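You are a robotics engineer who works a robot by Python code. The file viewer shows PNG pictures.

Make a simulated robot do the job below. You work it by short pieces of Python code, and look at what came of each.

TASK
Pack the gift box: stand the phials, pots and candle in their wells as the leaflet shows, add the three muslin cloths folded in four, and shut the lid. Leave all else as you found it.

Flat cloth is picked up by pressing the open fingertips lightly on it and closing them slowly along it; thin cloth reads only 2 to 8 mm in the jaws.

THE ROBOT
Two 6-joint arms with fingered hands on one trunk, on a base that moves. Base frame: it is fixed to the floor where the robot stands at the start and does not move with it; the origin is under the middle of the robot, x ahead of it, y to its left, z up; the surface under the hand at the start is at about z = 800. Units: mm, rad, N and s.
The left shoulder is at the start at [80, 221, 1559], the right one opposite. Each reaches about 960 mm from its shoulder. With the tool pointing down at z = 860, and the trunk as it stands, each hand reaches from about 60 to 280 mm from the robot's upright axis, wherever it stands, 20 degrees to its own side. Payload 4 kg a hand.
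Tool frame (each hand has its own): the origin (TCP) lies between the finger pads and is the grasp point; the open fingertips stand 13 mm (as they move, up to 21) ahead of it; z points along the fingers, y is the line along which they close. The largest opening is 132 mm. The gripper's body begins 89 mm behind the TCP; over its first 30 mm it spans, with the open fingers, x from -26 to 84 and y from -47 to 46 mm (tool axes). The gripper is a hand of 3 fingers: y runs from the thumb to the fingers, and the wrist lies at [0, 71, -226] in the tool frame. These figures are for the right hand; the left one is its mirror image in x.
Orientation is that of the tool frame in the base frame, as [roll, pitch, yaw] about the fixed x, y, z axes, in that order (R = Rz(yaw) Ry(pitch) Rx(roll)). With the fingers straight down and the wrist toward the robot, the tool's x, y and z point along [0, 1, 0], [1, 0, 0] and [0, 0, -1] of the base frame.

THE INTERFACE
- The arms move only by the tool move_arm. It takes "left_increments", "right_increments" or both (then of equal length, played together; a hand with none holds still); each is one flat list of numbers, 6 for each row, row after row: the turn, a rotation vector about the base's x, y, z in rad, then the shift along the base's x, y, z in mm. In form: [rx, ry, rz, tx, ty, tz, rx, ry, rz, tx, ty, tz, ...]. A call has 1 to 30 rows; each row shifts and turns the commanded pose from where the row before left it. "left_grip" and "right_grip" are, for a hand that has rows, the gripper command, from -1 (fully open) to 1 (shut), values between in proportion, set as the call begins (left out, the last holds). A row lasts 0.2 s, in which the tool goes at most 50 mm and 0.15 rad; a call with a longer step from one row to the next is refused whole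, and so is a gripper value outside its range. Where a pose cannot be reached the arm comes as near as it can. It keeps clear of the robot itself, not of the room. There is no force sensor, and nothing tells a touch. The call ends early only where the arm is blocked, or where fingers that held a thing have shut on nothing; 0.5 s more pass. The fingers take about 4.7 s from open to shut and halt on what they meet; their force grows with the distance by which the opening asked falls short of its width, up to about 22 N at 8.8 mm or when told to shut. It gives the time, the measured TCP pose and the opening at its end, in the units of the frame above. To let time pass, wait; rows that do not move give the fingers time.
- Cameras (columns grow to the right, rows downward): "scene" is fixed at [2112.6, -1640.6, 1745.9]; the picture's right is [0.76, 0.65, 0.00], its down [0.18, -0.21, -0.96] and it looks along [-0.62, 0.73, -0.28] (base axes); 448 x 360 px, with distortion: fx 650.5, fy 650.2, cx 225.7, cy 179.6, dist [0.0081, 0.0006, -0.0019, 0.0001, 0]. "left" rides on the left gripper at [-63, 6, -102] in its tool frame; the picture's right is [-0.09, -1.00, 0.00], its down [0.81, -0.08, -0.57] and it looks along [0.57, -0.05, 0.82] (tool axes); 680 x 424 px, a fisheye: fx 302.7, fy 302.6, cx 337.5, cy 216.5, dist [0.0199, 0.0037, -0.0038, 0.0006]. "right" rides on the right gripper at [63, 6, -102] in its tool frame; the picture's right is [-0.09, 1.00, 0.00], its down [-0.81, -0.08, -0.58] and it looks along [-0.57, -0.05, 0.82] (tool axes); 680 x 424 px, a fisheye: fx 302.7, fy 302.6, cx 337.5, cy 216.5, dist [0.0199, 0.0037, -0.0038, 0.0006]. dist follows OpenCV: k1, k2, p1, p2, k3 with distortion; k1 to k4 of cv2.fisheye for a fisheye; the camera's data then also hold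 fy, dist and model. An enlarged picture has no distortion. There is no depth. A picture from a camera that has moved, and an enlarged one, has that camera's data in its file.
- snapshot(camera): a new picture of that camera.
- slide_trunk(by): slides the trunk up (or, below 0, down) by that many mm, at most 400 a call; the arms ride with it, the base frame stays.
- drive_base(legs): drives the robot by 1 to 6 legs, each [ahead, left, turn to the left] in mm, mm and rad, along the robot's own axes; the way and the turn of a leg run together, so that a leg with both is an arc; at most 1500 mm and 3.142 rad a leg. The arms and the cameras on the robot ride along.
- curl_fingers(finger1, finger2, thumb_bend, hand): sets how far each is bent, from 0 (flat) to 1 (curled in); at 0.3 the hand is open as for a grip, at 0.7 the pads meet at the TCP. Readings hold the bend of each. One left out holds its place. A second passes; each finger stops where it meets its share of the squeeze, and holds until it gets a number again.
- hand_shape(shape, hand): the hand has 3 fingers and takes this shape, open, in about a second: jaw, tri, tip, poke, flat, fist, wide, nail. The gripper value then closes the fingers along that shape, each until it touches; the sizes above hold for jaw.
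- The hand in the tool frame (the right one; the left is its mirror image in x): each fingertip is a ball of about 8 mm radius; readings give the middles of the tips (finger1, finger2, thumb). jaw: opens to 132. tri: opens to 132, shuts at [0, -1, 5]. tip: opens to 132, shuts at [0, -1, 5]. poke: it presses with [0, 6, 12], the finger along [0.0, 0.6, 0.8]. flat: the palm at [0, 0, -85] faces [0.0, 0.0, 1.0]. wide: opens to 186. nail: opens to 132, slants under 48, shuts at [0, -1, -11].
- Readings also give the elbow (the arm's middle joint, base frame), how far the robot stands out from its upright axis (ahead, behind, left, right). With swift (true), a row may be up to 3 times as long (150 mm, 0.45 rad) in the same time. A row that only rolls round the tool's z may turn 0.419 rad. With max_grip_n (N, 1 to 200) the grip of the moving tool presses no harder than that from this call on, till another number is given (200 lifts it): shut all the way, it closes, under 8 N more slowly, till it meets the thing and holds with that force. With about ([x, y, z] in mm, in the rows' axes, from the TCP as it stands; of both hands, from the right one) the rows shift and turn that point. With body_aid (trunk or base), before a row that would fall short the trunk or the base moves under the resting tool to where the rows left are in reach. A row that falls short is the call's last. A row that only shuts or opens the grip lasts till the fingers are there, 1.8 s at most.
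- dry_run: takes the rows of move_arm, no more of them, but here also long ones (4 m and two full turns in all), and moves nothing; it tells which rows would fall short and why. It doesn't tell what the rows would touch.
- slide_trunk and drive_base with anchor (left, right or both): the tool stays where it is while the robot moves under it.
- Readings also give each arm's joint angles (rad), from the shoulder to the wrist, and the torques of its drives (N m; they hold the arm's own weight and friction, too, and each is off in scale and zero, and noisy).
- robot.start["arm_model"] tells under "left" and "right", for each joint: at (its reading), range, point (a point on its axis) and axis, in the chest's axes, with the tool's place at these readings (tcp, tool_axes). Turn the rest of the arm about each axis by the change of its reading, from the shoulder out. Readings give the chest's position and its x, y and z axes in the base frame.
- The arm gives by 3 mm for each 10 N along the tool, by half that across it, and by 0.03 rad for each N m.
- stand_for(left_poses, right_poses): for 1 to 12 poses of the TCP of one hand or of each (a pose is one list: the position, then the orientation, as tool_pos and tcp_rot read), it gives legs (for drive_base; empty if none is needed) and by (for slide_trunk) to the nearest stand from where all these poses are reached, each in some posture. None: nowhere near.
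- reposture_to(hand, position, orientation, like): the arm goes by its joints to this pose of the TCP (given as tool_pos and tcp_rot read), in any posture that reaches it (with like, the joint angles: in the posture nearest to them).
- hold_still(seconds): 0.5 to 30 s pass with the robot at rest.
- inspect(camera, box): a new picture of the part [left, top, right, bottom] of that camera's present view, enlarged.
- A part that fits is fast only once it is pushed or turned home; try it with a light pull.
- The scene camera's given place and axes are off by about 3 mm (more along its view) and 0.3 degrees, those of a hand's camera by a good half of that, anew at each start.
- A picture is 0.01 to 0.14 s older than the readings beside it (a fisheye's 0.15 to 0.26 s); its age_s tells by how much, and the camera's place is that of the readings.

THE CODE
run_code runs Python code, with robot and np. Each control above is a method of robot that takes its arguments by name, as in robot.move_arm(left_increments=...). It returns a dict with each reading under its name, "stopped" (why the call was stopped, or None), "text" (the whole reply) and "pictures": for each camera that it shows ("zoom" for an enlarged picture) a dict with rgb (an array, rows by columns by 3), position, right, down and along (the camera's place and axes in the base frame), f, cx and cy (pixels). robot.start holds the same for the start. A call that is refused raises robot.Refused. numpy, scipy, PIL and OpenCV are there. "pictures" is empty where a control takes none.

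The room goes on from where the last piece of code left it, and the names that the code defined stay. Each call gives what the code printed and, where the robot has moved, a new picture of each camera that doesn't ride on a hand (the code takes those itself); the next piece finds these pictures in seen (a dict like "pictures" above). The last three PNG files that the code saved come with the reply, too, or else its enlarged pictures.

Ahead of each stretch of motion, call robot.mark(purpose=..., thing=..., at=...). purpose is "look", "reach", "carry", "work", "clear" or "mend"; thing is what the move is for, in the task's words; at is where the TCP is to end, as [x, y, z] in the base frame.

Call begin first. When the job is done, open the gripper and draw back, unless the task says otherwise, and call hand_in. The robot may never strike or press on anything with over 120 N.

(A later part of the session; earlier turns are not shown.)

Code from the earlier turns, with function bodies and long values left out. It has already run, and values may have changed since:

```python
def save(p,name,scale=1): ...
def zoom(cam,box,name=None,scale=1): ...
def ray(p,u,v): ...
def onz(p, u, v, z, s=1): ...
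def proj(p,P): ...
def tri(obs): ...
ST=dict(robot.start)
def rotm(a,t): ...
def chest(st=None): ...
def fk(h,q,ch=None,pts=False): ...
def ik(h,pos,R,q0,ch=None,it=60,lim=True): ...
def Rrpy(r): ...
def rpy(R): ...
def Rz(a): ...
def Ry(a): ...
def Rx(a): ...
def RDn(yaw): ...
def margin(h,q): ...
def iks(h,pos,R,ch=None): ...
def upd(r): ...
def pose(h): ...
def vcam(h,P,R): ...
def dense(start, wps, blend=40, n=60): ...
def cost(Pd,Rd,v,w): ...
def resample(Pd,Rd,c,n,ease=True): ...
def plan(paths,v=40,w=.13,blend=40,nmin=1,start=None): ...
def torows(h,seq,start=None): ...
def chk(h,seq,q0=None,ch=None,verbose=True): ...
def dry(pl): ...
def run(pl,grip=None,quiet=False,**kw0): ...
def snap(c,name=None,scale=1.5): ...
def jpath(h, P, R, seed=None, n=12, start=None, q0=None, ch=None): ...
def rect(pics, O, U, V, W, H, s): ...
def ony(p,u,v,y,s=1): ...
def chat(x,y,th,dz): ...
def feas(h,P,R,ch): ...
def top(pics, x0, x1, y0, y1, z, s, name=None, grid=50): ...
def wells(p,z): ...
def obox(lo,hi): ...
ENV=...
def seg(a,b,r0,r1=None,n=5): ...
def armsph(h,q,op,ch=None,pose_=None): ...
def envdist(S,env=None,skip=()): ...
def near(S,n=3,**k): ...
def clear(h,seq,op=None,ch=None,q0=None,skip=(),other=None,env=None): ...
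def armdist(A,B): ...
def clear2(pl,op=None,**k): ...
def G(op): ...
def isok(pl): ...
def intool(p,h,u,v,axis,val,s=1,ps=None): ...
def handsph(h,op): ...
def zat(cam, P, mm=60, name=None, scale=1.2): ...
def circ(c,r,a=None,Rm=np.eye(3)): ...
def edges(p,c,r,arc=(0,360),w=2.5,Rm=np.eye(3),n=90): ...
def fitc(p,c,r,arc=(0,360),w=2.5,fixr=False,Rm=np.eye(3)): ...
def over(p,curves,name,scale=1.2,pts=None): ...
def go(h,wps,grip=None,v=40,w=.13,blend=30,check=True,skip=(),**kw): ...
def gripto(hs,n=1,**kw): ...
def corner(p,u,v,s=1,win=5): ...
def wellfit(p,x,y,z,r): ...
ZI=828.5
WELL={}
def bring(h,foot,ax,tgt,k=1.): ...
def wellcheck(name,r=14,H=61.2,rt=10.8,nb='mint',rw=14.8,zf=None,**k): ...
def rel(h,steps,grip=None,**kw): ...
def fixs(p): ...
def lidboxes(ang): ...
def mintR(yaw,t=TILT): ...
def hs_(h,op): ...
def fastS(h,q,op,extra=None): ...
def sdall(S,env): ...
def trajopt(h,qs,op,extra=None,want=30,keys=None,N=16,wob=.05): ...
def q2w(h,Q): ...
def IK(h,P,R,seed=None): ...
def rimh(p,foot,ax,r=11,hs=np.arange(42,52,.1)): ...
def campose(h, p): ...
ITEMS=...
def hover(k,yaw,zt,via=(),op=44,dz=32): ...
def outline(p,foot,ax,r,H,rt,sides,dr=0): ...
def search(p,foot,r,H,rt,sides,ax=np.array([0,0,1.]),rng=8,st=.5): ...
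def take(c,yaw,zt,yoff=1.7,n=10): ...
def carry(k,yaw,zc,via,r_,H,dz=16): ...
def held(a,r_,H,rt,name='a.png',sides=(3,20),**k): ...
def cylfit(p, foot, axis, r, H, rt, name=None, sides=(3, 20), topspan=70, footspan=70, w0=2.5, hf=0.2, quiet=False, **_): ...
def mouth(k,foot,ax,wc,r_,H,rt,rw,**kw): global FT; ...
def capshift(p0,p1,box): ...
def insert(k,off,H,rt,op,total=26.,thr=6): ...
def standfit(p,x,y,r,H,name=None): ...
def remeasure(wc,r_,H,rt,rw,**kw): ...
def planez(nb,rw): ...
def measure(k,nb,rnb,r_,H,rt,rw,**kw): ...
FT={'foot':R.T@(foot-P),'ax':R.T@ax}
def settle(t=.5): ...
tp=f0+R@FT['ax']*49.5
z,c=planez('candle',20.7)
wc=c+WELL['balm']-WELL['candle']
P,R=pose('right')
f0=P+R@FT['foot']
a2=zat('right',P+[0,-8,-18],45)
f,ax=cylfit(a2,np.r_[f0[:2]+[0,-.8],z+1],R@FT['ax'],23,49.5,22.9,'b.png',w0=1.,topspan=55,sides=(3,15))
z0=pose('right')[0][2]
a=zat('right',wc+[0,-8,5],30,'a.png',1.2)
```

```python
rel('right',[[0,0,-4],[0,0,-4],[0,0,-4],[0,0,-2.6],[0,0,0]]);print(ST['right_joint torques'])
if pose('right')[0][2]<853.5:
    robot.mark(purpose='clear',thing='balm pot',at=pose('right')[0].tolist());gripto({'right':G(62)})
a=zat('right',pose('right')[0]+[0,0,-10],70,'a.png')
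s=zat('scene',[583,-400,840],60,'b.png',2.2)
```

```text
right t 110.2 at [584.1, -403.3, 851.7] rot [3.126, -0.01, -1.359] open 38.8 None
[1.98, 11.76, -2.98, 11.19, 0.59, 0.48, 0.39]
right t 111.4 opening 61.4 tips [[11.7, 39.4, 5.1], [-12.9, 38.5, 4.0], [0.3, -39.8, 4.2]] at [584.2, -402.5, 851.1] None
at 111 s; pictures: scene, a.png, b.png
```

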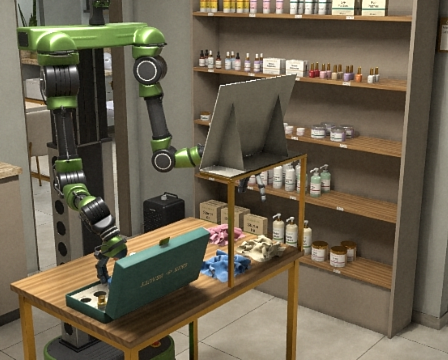

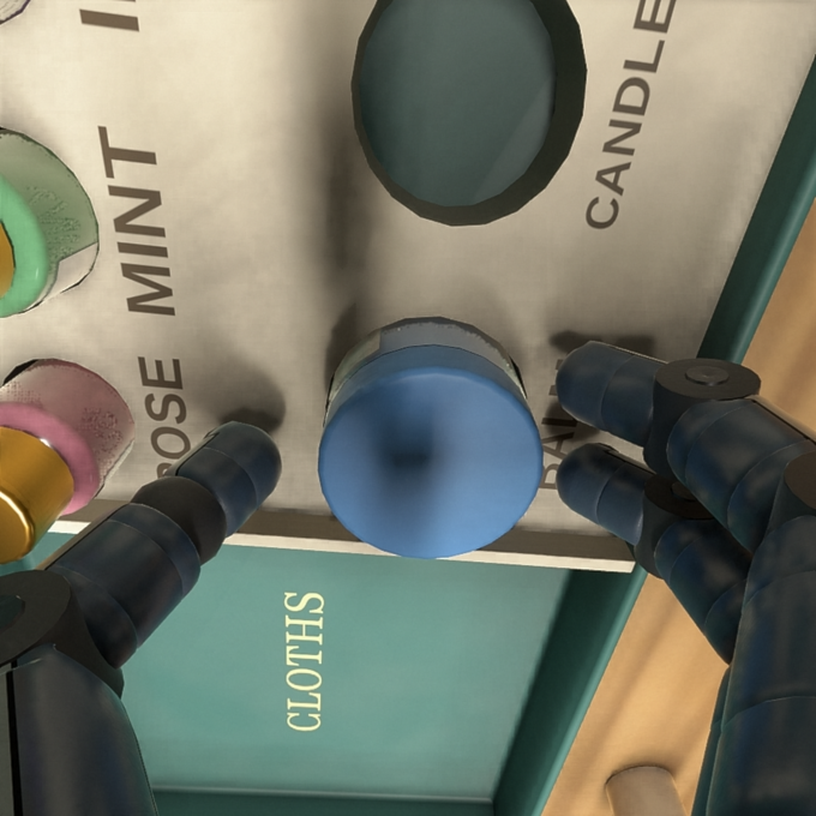

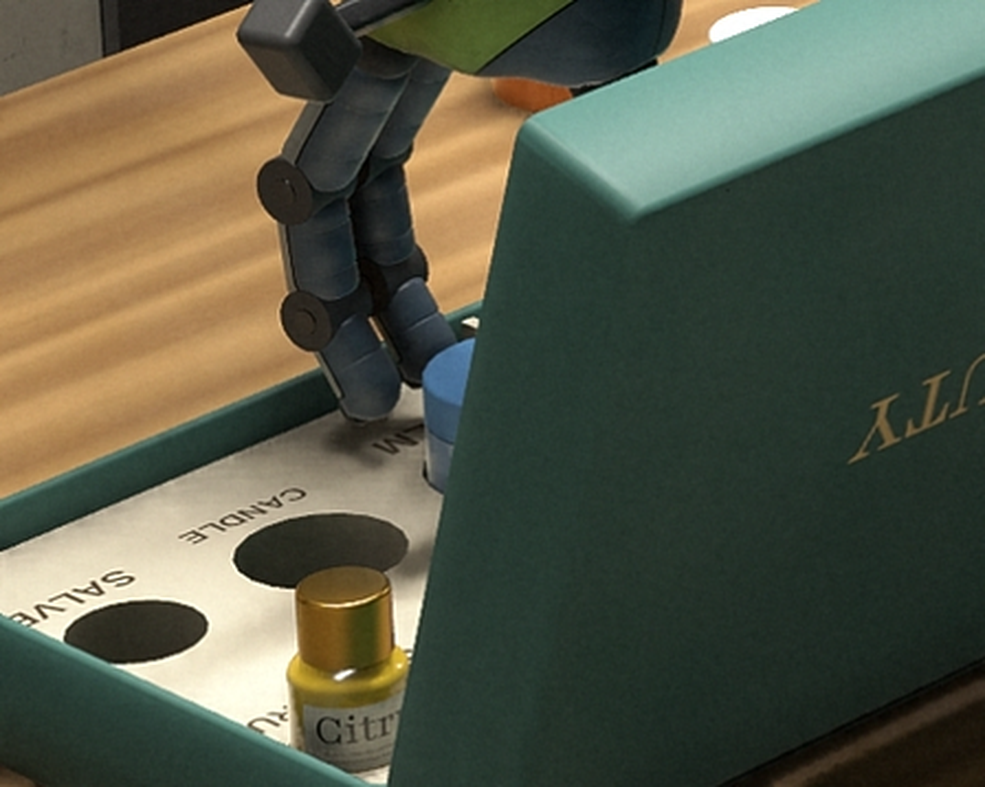

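```python
ENV['balm_in']=obox([563,-419,828],[601,-381,855])
WELL['candle']=np.array([582.45,-462.45,ZI]);WELL['salve']=np.array([583.0,-518.3,ZI])
P0,R0h=pose('right')
hover('candle',-135,846,via=[(P0+[0,0,45],R0h,20),([400,-240,905],RDn(-140),40)],op=62,dz=36);settle()
a=zat('right',[355.5,-194,825],38)
f=search(a,[355.5,-194,800],20,50,20,(3,40));print(f)
t=standfit(a,f[0],f[1],20,50,'a.png')
pc=zat('right',[450,-202,822],40);standfit(pc,450.1,-202.3,16,44,'b.png')
```

```text
right rows 10 min margin 0.32 max joint step 0.12 bad [] q_end [-0.02 -0.58  2.24  0.51 -1.17  2.29]
   clearance [('balm_in', (11.0, 'row0', 's0')), ('candle', (19.9, 'row9', 's20')), ('rose', (21.2, 'row0', 's21')), ('insert', (28.8, 'row0', 's20'))]
   between arms 305
right t 114.0 at [ 357.6 -195.6  882.3] err [ 0.04 -0.54  0.3 ] rot err 0.009 open 61.8 q [-0.01 -0.6   2.25  0.51 -1.15  2.28]
[ 355.5 -193.   800. ]
[ 355.17 -192.59   20.19   45.81] res 0.08
[ 451.53 -199.56   16.02   44.32] res 0.05
at 115 s; pictures: scene, a.png, b.png
```

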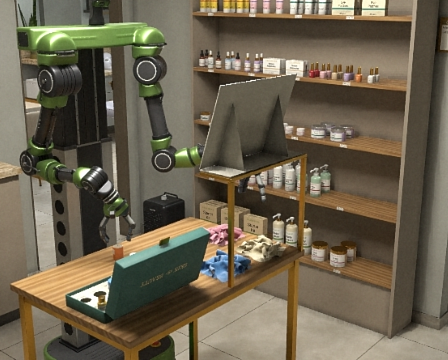

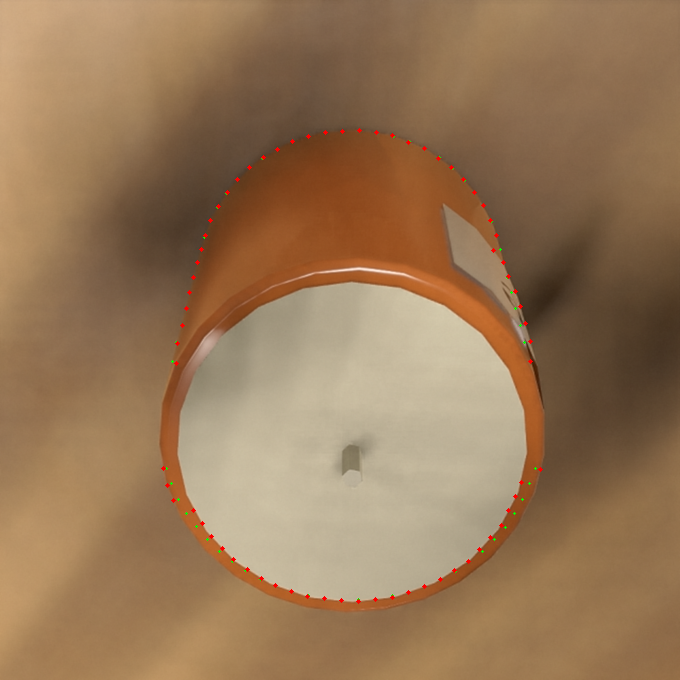

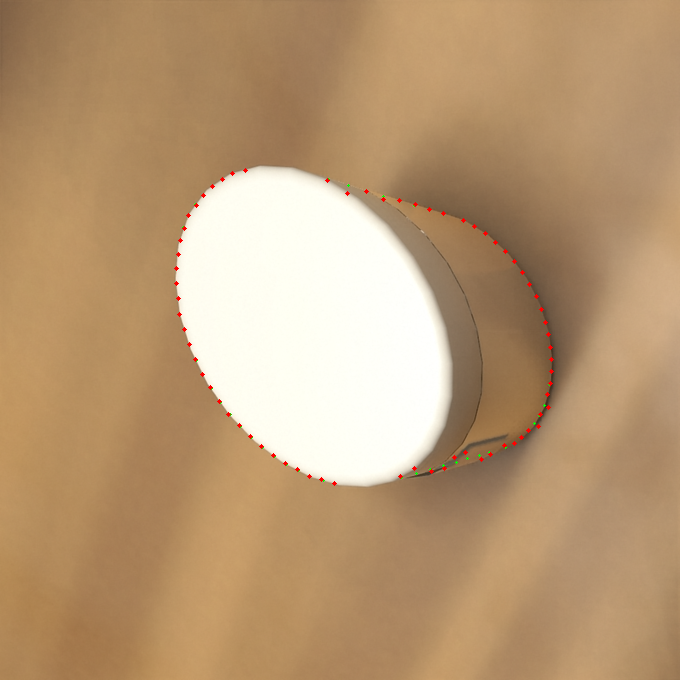

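```python
for z in(848,850,852): print(z,fitc(a,[355.3,-193,z],18,w=1.5)[:3])
an=np.degrees(np.arctan2(*(a['position']-[355,-193,0])[1::-1]))
fc=fitc(a,[355.3,-192.8,800.2],20,(an-65,an+65),w=1.2,fixr=True)[0];print('foot',fc)
zs_=np.arange(846,854,.5);fs=[fitc(a,[355.3,-193,z],18,w=1.5) for z in zs_];i=int(np.argmin([np.linalg.norm(f_[0][:2]-fc[:2]) for f_ in fs]));HC=zs_[i]-800;RC=fs[i][1];print(HC,RC,fs[i][0])
FT=take(fc,-135,846,yoff=1.4)
carry('candle',-172,912,[([520,-400,912],RDn(-162),70)],20,50,dz=12);settle()
foot,ax,wc=measure('candle','salve',16.75,20,HC,RC,20.7,topspan=110,sides=(3,15))
```

```text
848 (array([ 354.63, -192.15,  848.  ]), 18.33, 0.05)
850 (array([ 355.24, -192.9 ,  850.  ]), 18.07, 0.05)
852 (array([ 355.86, -193.65,  852.  ]), 17.8, 0.05)
foot [ 355.36 -192.77  800.2 ]
50.0 18.07 [ 355.24 -192.9   850.  ]
right t 115.8 at [ 358.4 -193.4  846.3] err [0.42 0.01 0.3 ] rot err 0.005 open 61.8 q [-0.03 -0.58  2.14  0.52 -1.07  2.24]
right t 117.6 opening 33.2 tips [[12.1, 24.8, 5.0], [-12.2, 26.0, 4.9], [-0.7, -25.1, 4.0]] at [357.9, -193.2, 846.5] None
right rows 12 min margin 0.27 max joint step 0.12 bad [] q_end [ 0.54  0.16  1.6   0.44 -1.22  2.42]
   clearance [('balm_in', (37.9, 'row11', 's10')), ('iris_in', (39.9, 'row11', 's21')), ('mint', (41.7, 'row11', 's21')), ('insert', (45.5, 'row11', 's0'))]
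   between arms 300
   load ('insert', (2.0, 0))
right t 120.5 at [ 583.9 -464.7  886.9] err [-0.04 -0.48 -0.11] rot err 0.003 open 33.1 q [ 0.55  0.14  1.62  0.45 -1.23  2.42]
plane z 829.5 [ 583.02 -518.73  829.55]
cam-tool [1.46 2.03 0.11]
foot [ 584.16 -465.34  839.89] lean deg [-1.22  0.62] top [ 583.09 -464.8   889.87] res 0.26
offset [ -1.69   2.46 -10.34]
at 121 s; pictures: scene, a.png
```

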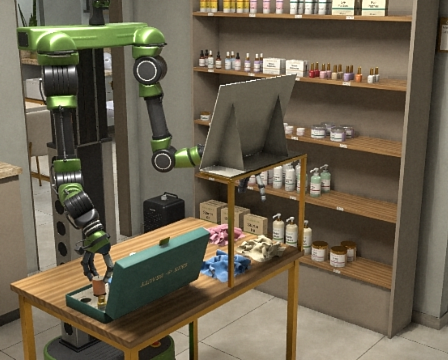

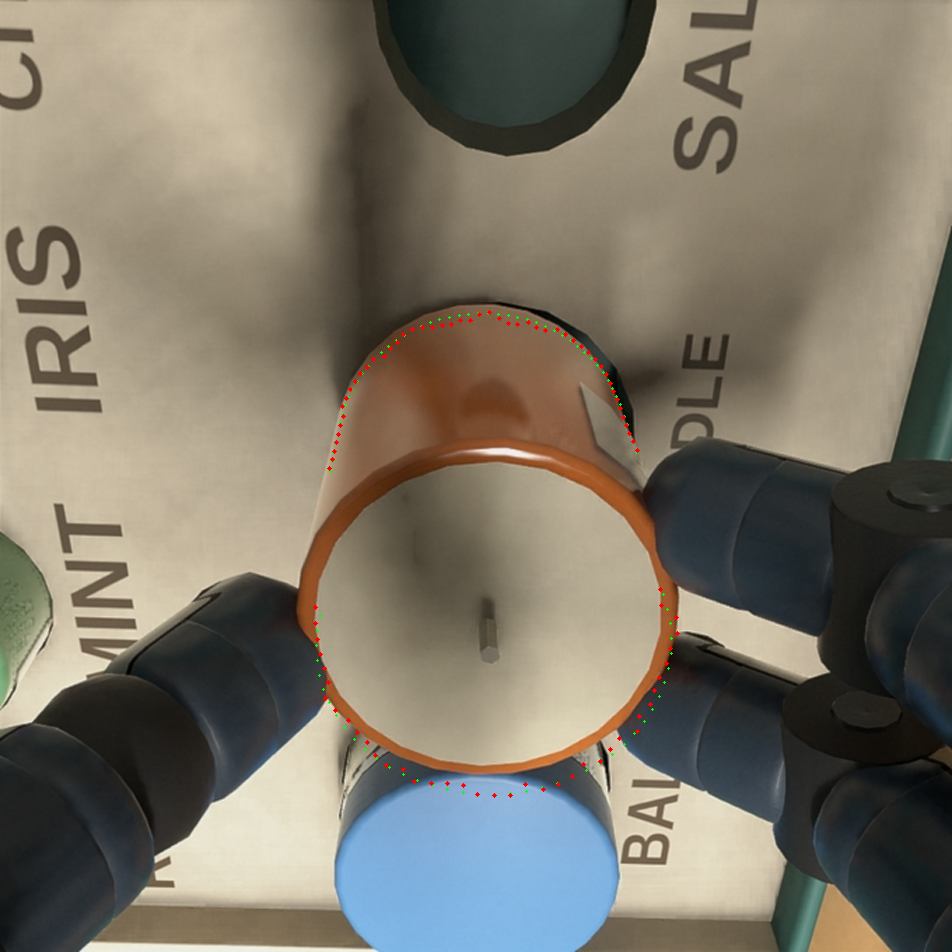

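```python
def held2(r_,H,rt,toparc=(0,360),tw=5,fw=3,name='a.png'):
    P,R=pose('right');a=zat('right',P+[0,-8,-18],r_+28);f0=P+R@FT['foot'];t0=f0+R@FT['ax']*H
    an=np.degrees(np.arctan2(*(a['position']-f0)[1::-1]))
    t,rr,e,uv=fitc(a,t0,rt,(an+toparc[0],an+toparc[1]),w=tw);t,rr,e,uv=fitc(a,t,rr,(an+toparc[0],an+toparc[1]),w=1.)
    cz=a['position'][2];k=rt/rr;t=a['position']+(t-a['position'])*k
    f1=np.r_[f0[:2]+(t-t0)[:2]*.7,t[2]-H+.2]
    f,_,e2,uv2=fitc(a,f1,r_,(an-62,an+62),w=fw,fixr=True);f[2]-=.2
    over(a,[circ(t,rt),circ(f,r_)],name,1.4,np.vstack([uv,uv2]));ax=(t-f)/np.linalg.norm(t-f)
    print('top',t,'dz vs model %.1f'%(t[2]-t0[2]),e,'foot',f,e2,'lean',np.degrees(ax[:2]));return f,ax
foot,ax=held2(20,50,18.07);print(wc-foot)
```

```text
top [ 583.81 -466.    885.82] dz vs model -4.1 0.05 foot [ 584.45 -465.29  835.82] 0.05 lean [-0.74 -0.82]
[-1.98  2.41 -6.27]
at 121 s; pictures: a.png
```

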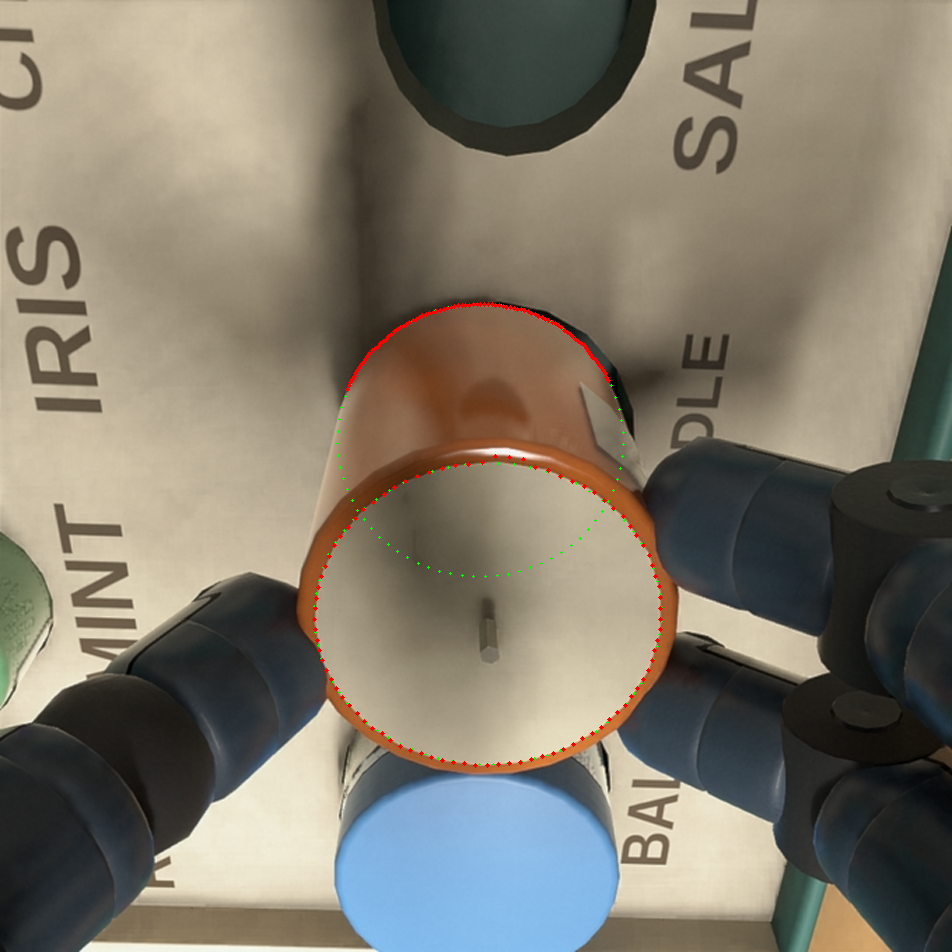

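```python
P,R=pose('right');FT={'foot':R.T@(foot-P),'ax':R.T@ax}
Pn,Rn=bring('right',foot,ax,wc+[0,0,2]);go('right',[(Pn,Rn)],v=9,w=.06,check=False);settle()
z,c=planez('salve',16.75);wc=c+WELL['candle']-WELL['salve']
foot,ax=held2(20,50,18.07,tw=2.5,fw=.6);off=wc-foot;print(off)
a=zat('right',wc+[0,-8,5],27,'b.png',1.3)
```

```text
right t 121.7 at [ 583.4 -461.8  882.3] err [ 0.83 -0.33  0.18] rot err 0.004 open 33.1 q [ 0.54  0.14  1.62  0.43 -1.22  2.42]
plane z 829.3 [ 583.02 -518.72  829.34]
top [ 583.17 -463.    881.4 ] dz vs model -0.2 0.05 foot [ 583.24 -462.85  831.4 ] 0.05 lean [-0.08 -0.17]
[-0.77 -0.02 -2.06]
at 122 s; pictures: scene, a.png, b.png
```

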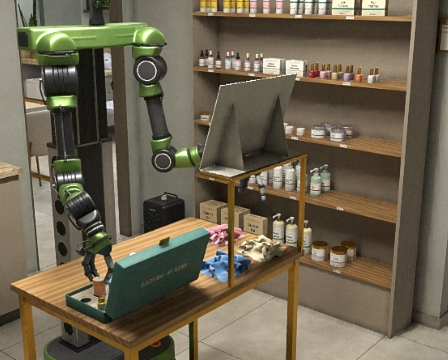

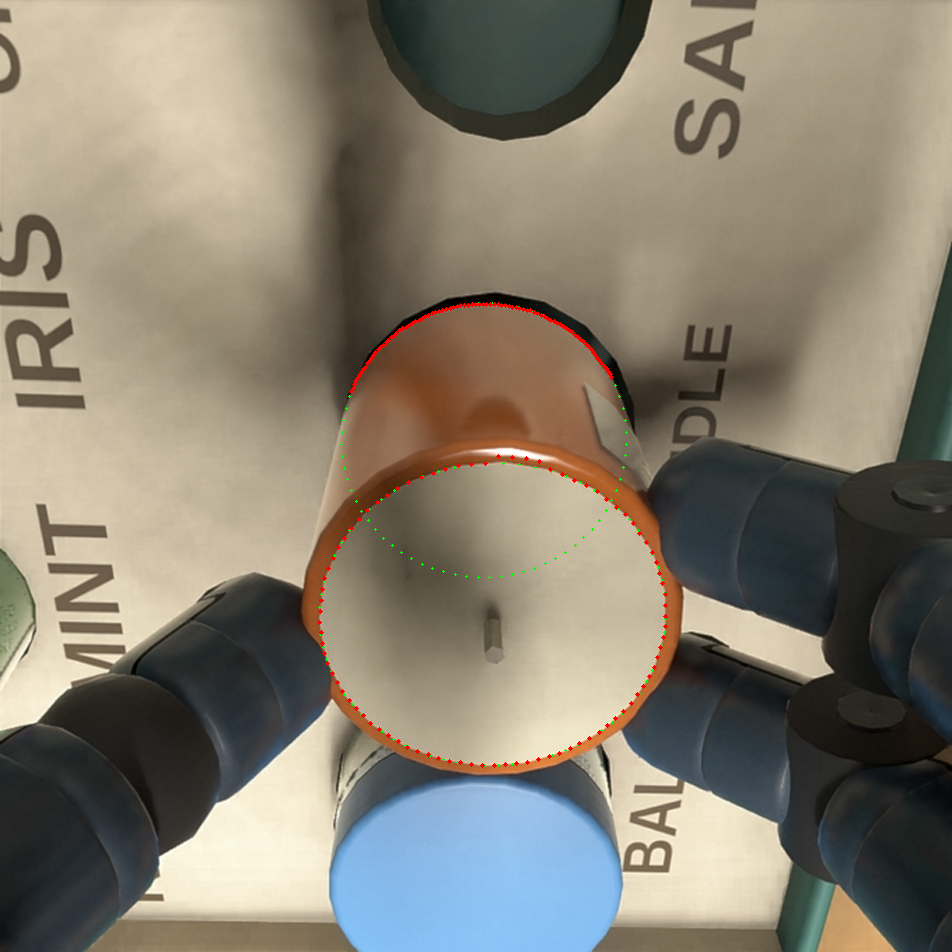

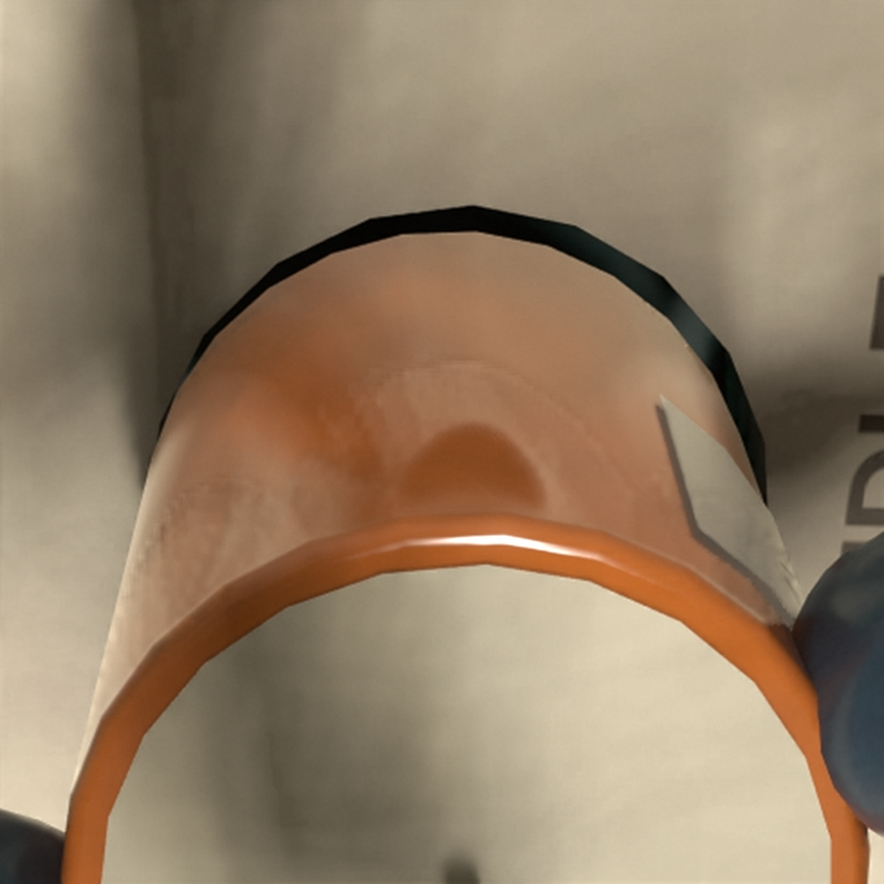

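```python
z0=pose('right')[0][2]
rel('right',[[-.8,.25,-.3],[0,0,-1],[0,0,-2.2],[0,0,-2.5],[0,0,-3],[0,0,0]])
print('down',z0-pose('right')[0][2],ST['right_joint torques'])
a=zat('right',pose('right')[0]+[0,-8,-18],48,'a.png',1.4)
```

```text
right t 123.6 at [582.7, -461.2, 873.3] rot [3.126, -0.009, -1.429] open 33.2 None
down 8.900000000000091 [2.43, 13.48, -2.82, 11.31, 0.68, 0.92, 0.31]
at 124 s; pictures: scene, a.png
```

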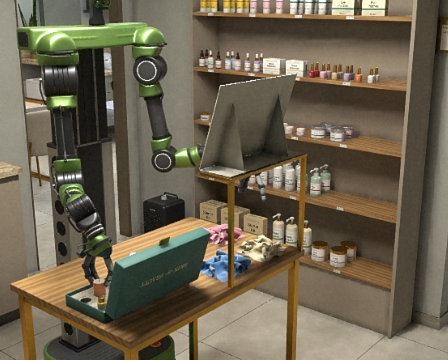

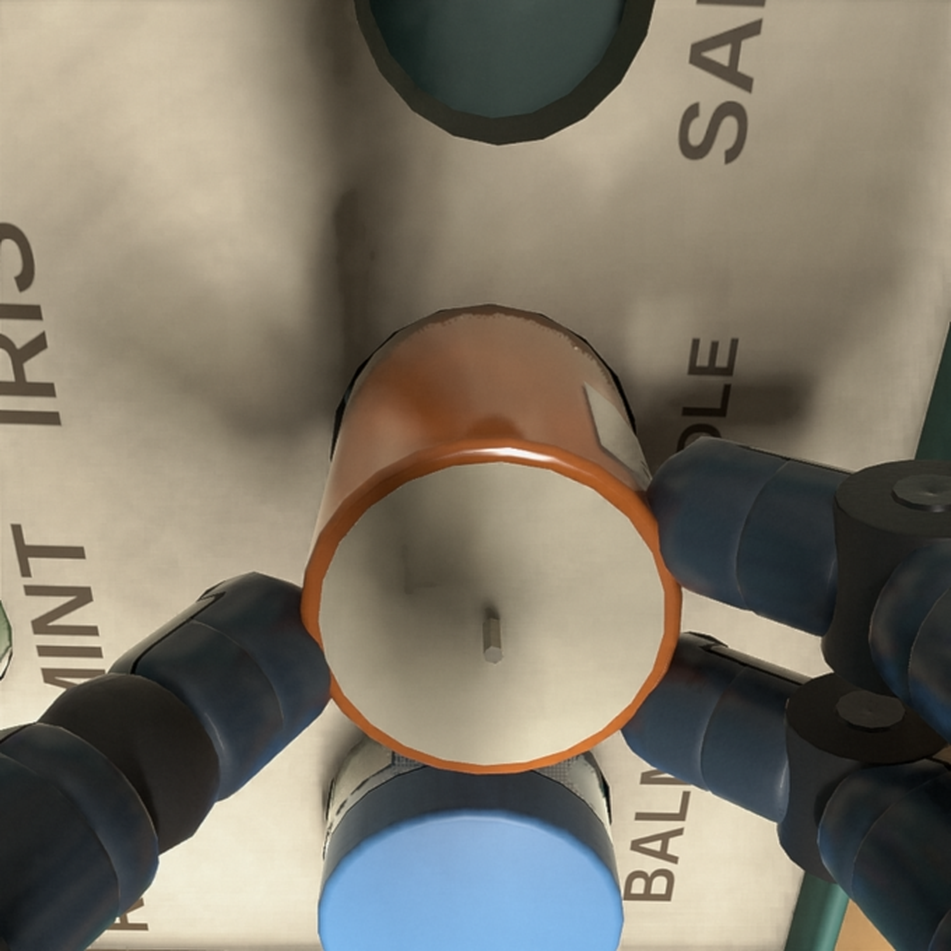

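```python
z0=pose('right')[0][2]
rel('right',[[0,0,-5],[0,0,-5],[0,0,-4.5],[0,0,-3]]);print('down',z0-pose('right')[0][2],ST['right_joint torques'])
robot.mark(purpose='clear',thing='candle',at=pose('right')[0].tolist());gripto({'right':G(56)})
a=zat('right',pose('right')[0]+[0,0,-10],70,'c.png')
print(fitc(a,np.r_[WELL['candle'][:2],855],18.07,w=3)[:3])
ENV['candle_in']=obox([565,-480,828],[600,-445,860]);ITEMS['salve']=(451.5,-199.6,16,44)
P0,R0h=pose('right')
hover('salve',-135,840,via=[(P0+[0,0,45],R0h,20),([490,-260,900],RDn(-143),40)],op=54,dz=34);settle()
a=zat('right',[451.5,-199.6,822],34)
t=standfit(a,451.5,-199.6,16,44,'a.png')
```

```text
right t 124.9 at [582.4, -461.5, 855.2] rot [3.126, -0.009, -1.429] open 33.1 None
down 18.09999999999991 [2.3, 14.7, -2.99, 11.36, 0.54, 1.02, 0.27]
right t 126.1 opening 54.9 tips [[12.8, 35.2, 4.3], [-12.2, 35.5, 4.6], [0.7, -35.6, 3.8]] at [582.4, -461.6, 855.4] None
(array([ 582.17, -462.78,  855.  ]), 17.92, 0.05)
right rows 10 min margin 0.52 max joint step 0.11 bad [] q_end [ 0.   -0.31  2.05  0.5  -1.25  2.31]
   clearance [('candle_in', (10.7, 'row0', 's0')), ('salve', (22.0, 'row9', 's10')), ('iris_in', (28.3, 'row0', 's21')), ('mint', (28.5, 'row0', 's21'))]
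   between arms 308
right t 128.7 at [ 453.5 -198.9  874. ] err [-0.26  0.56  0.  ] rot err 0.004 open 53.6 q [ 0.01 -0.33  2.06  0.51 -1.24  2.31]
[ 450.48 -199.47   16.16   43.91] res 0.04
at 129 s; pictures: scene, c.png, a.png
```

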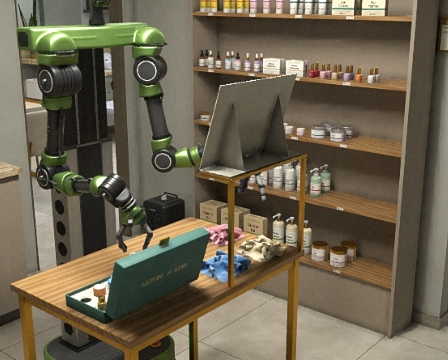

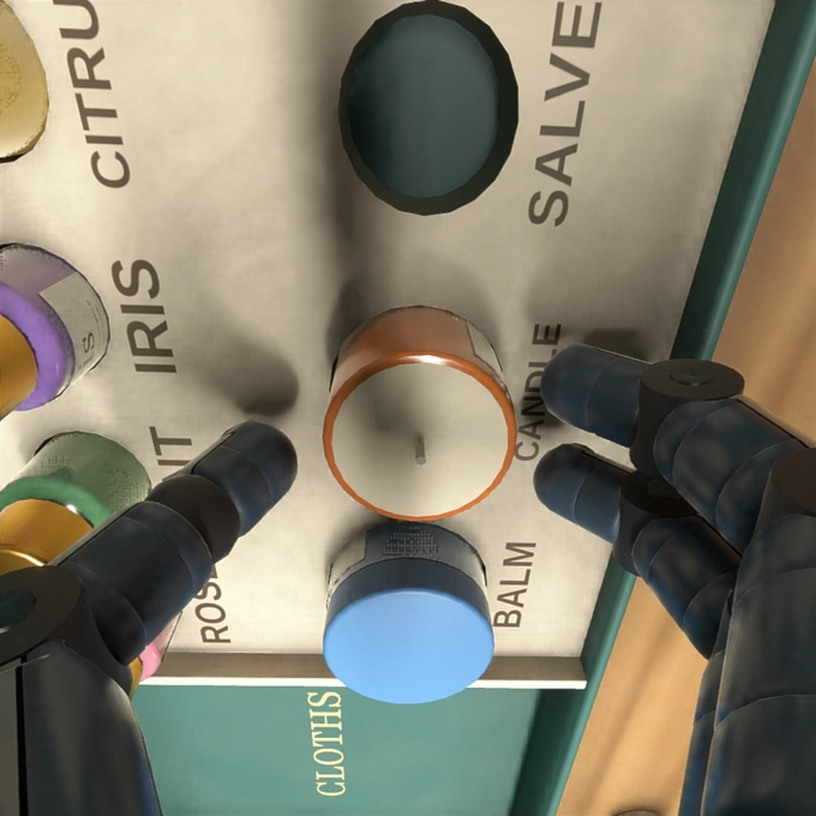

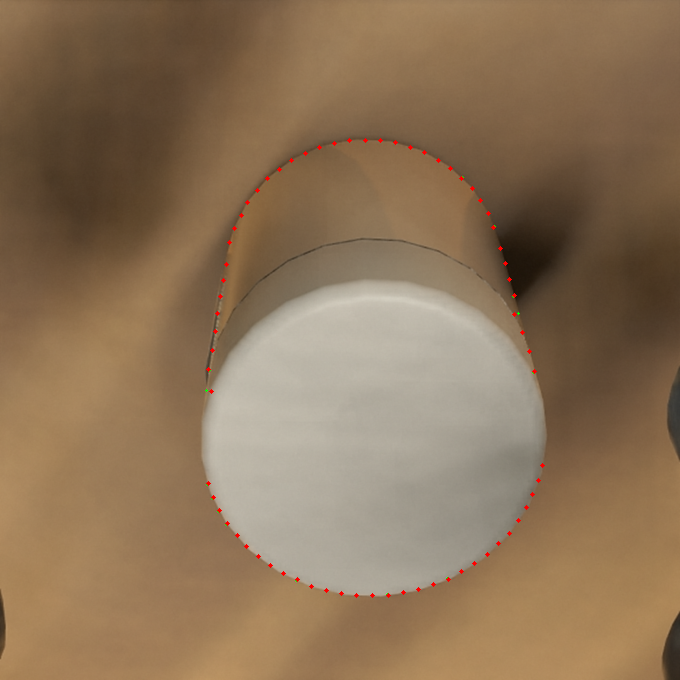

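```python
WELL['salve']=np.array([583.0,-518.7,829.3])
FT=take(t,-135,839.5,yoff=1.6)
carry('salve',-176,912,[([535,-480,912],RDn(-170),50)],16,44,dz=12);settle()
foot,ax=held2(16.05,43.9,16.16,toparc=(95,265),tw=4,fw=2.5)
a=zat('right',WELL['salve']+[0,-8,5],27,'b.png',1.3)
```

```text
right t 130.5 at [ 453.3 -199.5  839.7] err [0.06 0.46 0.2 ] rot err 0.003 open 53.6 q [ 0.01 -0.33  1.96  0.52 -1.15  2.25]
right t 132.4 opening 26.2 tips [[12.0, 20.8, 5.4], [-12.7, 21.3, 5.4], [0.7, -19.4, 3.6]] at [453.1, -199.5, 839.5] None
right rows 13 min margin 0.43 max joint step 0.14 bad [] q_end [ 0.64  0.23  1.48  0.46 -1.19  2.38]
   clearance [('candle_in', (26.0, 'row12', 's10')), ('box r', (33.0, 'row12', 's0')), ('citrus_in', (37.6, 'row12', 's21')), ('insert', (39.3, 'row12', 's0'))]
   between arms 306
   load ('insert', (4.8, 0))
right t 135.6 at [ 584.8 -520.9  881.3] err [-0.23 -0.38  0.51] rot err 0.005 open 24.5 q [ 0.64  0.22  1.5   0.47 -1.2   2.38]
top [ 583.64 -516.83  884.63] dz vs model -0.7 0.05 foot [ 584.24 -517.33  840.73] 0.05 lean [-0.78  0.65]
at 136 s; pictures: scene, a.png, b.png
```

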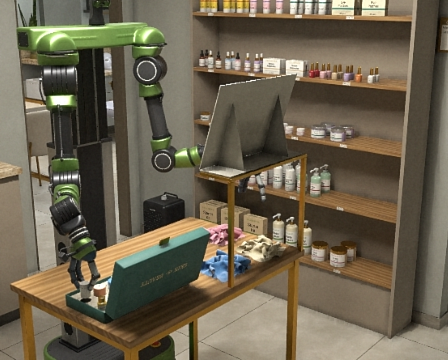

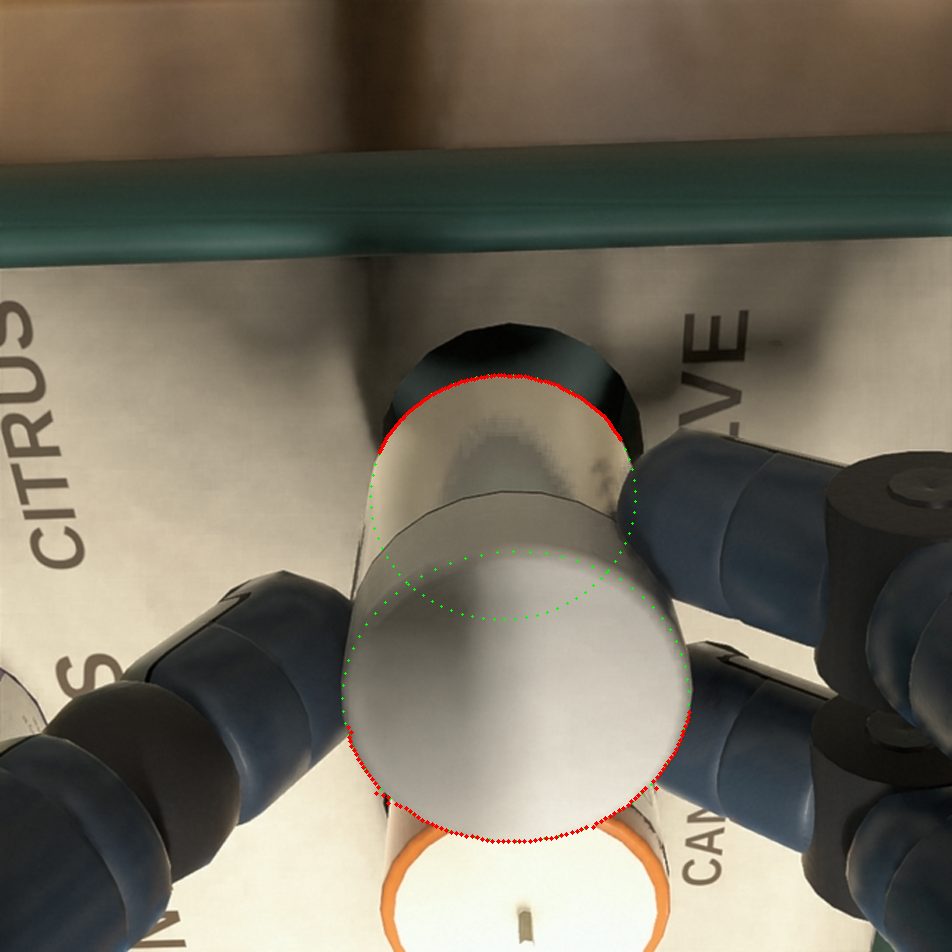

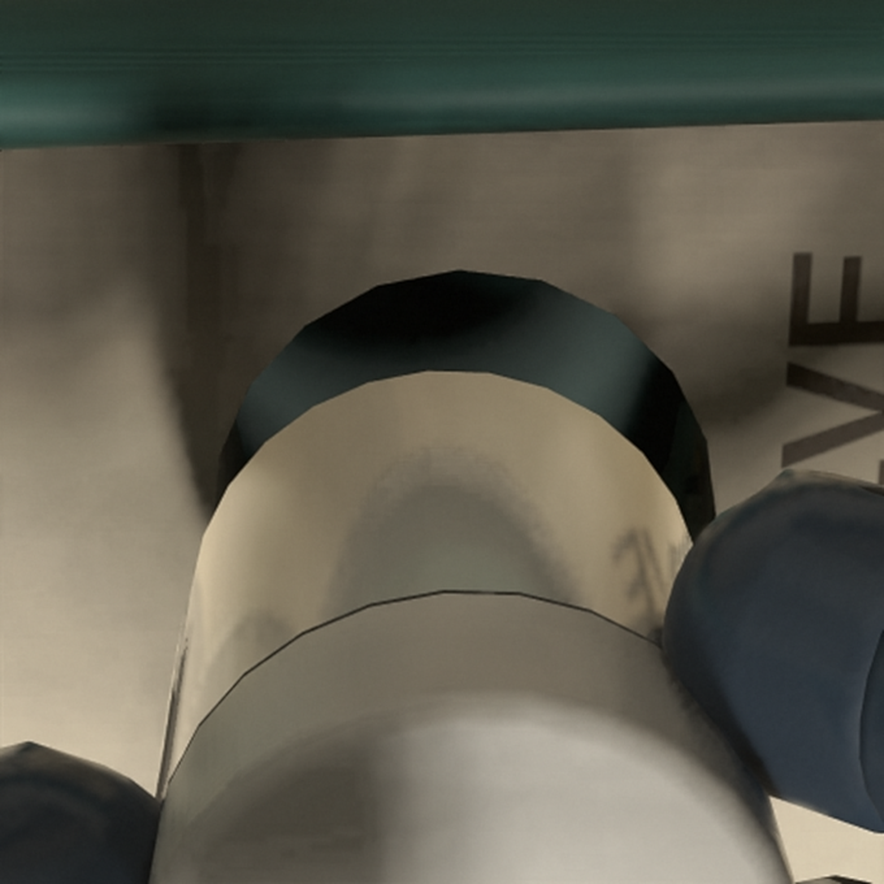

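```python
wc,rr,e,_=fitc(a,WELL['salve'],16.8,(200,345),w=1.5,fixr=True);print(wc,e)
P,R=pose('right');FT={'foot':R.T@(foot-P),'ax':R.T@ax}
Pn,Rn=bring('right',foot,ax,wc+[0,0,2.5]);go('right',[(Pn,Rn)],v=9,w=.06,check=False);settle()
foot,ax=held2(16.05,43.9,16.16,toparc=(95,265),tw=2,fw=.6,name='c.png')
a=zat('right',wc+[0,-8,5],25,'b.png',1.3);w2,rr,e,_=fitc(a,wc,16.8,(215,325),w=.6,fixr=True);off=w2-foot;print(w2,e,off)
if np.linalg.norm(off[:2])<1.2:
    z0=pose('right')[0][2]
    rel('right',[[off[0],off[1]+.15,-.3],[0,0,-1],[0,0,-2.2],[0,0,-2.5],[0,0,-3],[0,0,0]]);print('down',z0-pose('right')[0][2],ST['right_joint torques'])
    a=zat('right',pose('right')[0]+[0,-8,-18],44,'a.png',1.2)
```

```text
[ 582.9  -518.85  829.3 ] 0.05
right t 137.0 at [ 584.4 -522.5  871.9] err [ 0.09  0.18 -0.01] rot err 0.004 open 24.5 q [ 0.65  0.24  1.46  0.47 -1.2   2.37]
top [ 582.63 -518.34  875.62] dz vs model -0.2 0.05 foot [ 582.8  -518.59  831.72] 0.05 lean [-0.23  0.32]
[ 582.96 -519.08  829.3 ] 0.05 [ 0.16 -0.48 -2.42]
right t 139.0 at [584.8, -523.2, 862.5] rot [3.126, 0.016, -1.498] open 24.7 None
down 9.5 [2.6, 16.26, -2.88, 11.97, 0.52, 0.93, 0.31]
at 139 s; pictures: scene, c.png, b.png, a.png
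```

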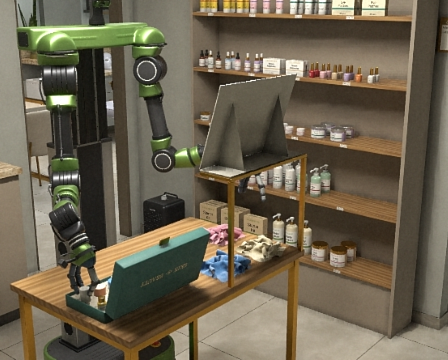

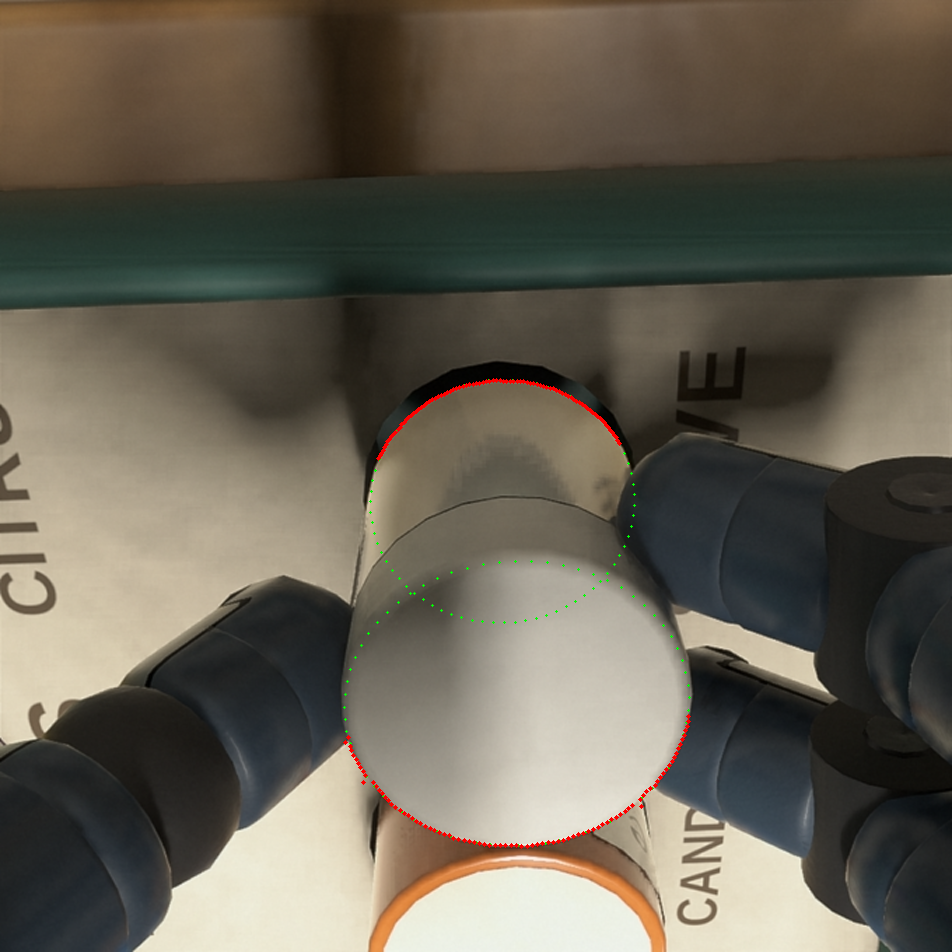

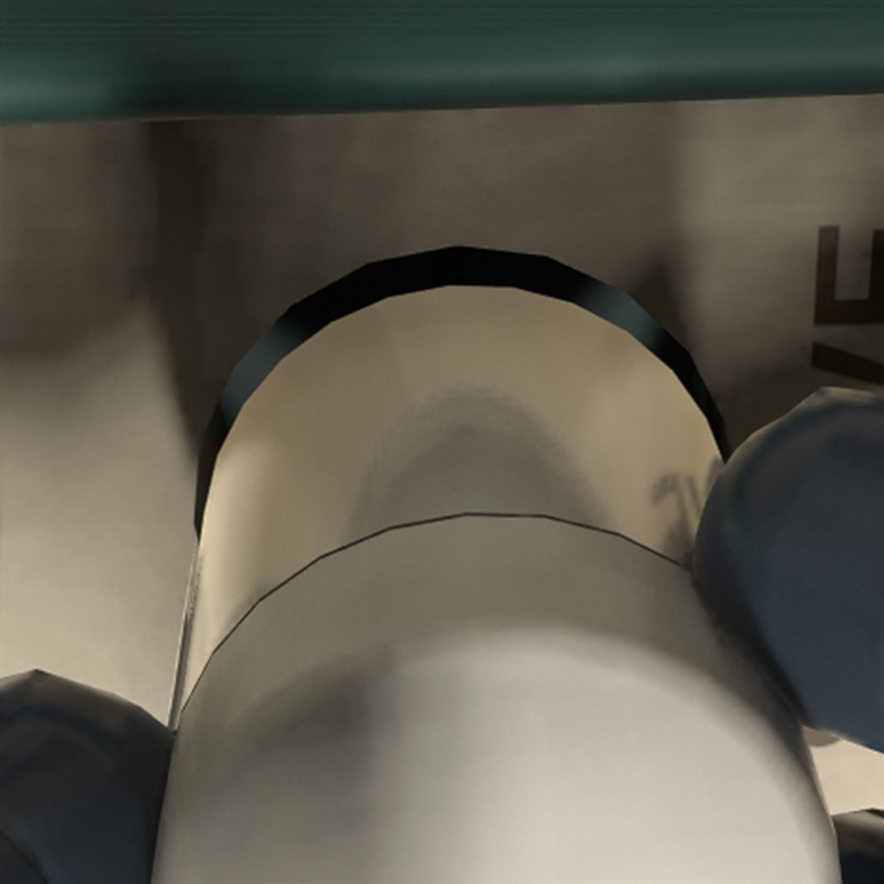

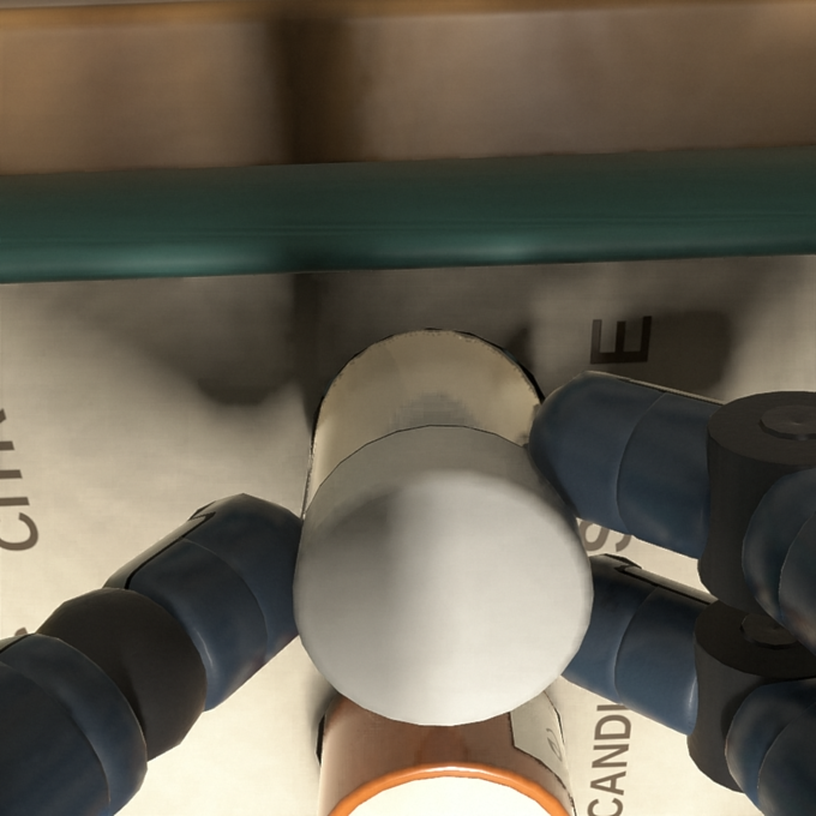

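```python
z0=pose('right')[0][2]
rel('right',[[0,0,-5],[0,0,-5],[0,0,-3.5],[0,0,-2]]);print('down',z0-pose('right')[0][2],ST['right_joint torques'])
robot.mark(purpose='clear',thing='salve pot',at=pose('right')[0].tolist());gripto({'right':G(48)})
ENV['salve_in']=obox([569,-533,828],[597,-505,849])
Rk=snap('right','a.png')
LP=zoom('left',[220,160,440,330],'b.png',1.5)
sc=fixs(zoom('scene',[185,215,295,295],'c.png',2.2))
```

```text
right t 140.2 at [584.6, -522.3, 847.7] rot [3.126, 0.018, -1.499] open 25.3 None
down 14.799999999999955 [2.9, 16.84, -2.87, 11.07, 0.14, 1.62, 0.05]
right t 141.5 opening 46.9 tips [[12.1, 31.6, 5.0], [-11.4, 32.0, 5.2], [0.2, -32.9, 4.1]] at [584.8, -523.6, 847.4] None
at 142 s; pictures: scene, a.png, b.png, c.png
```

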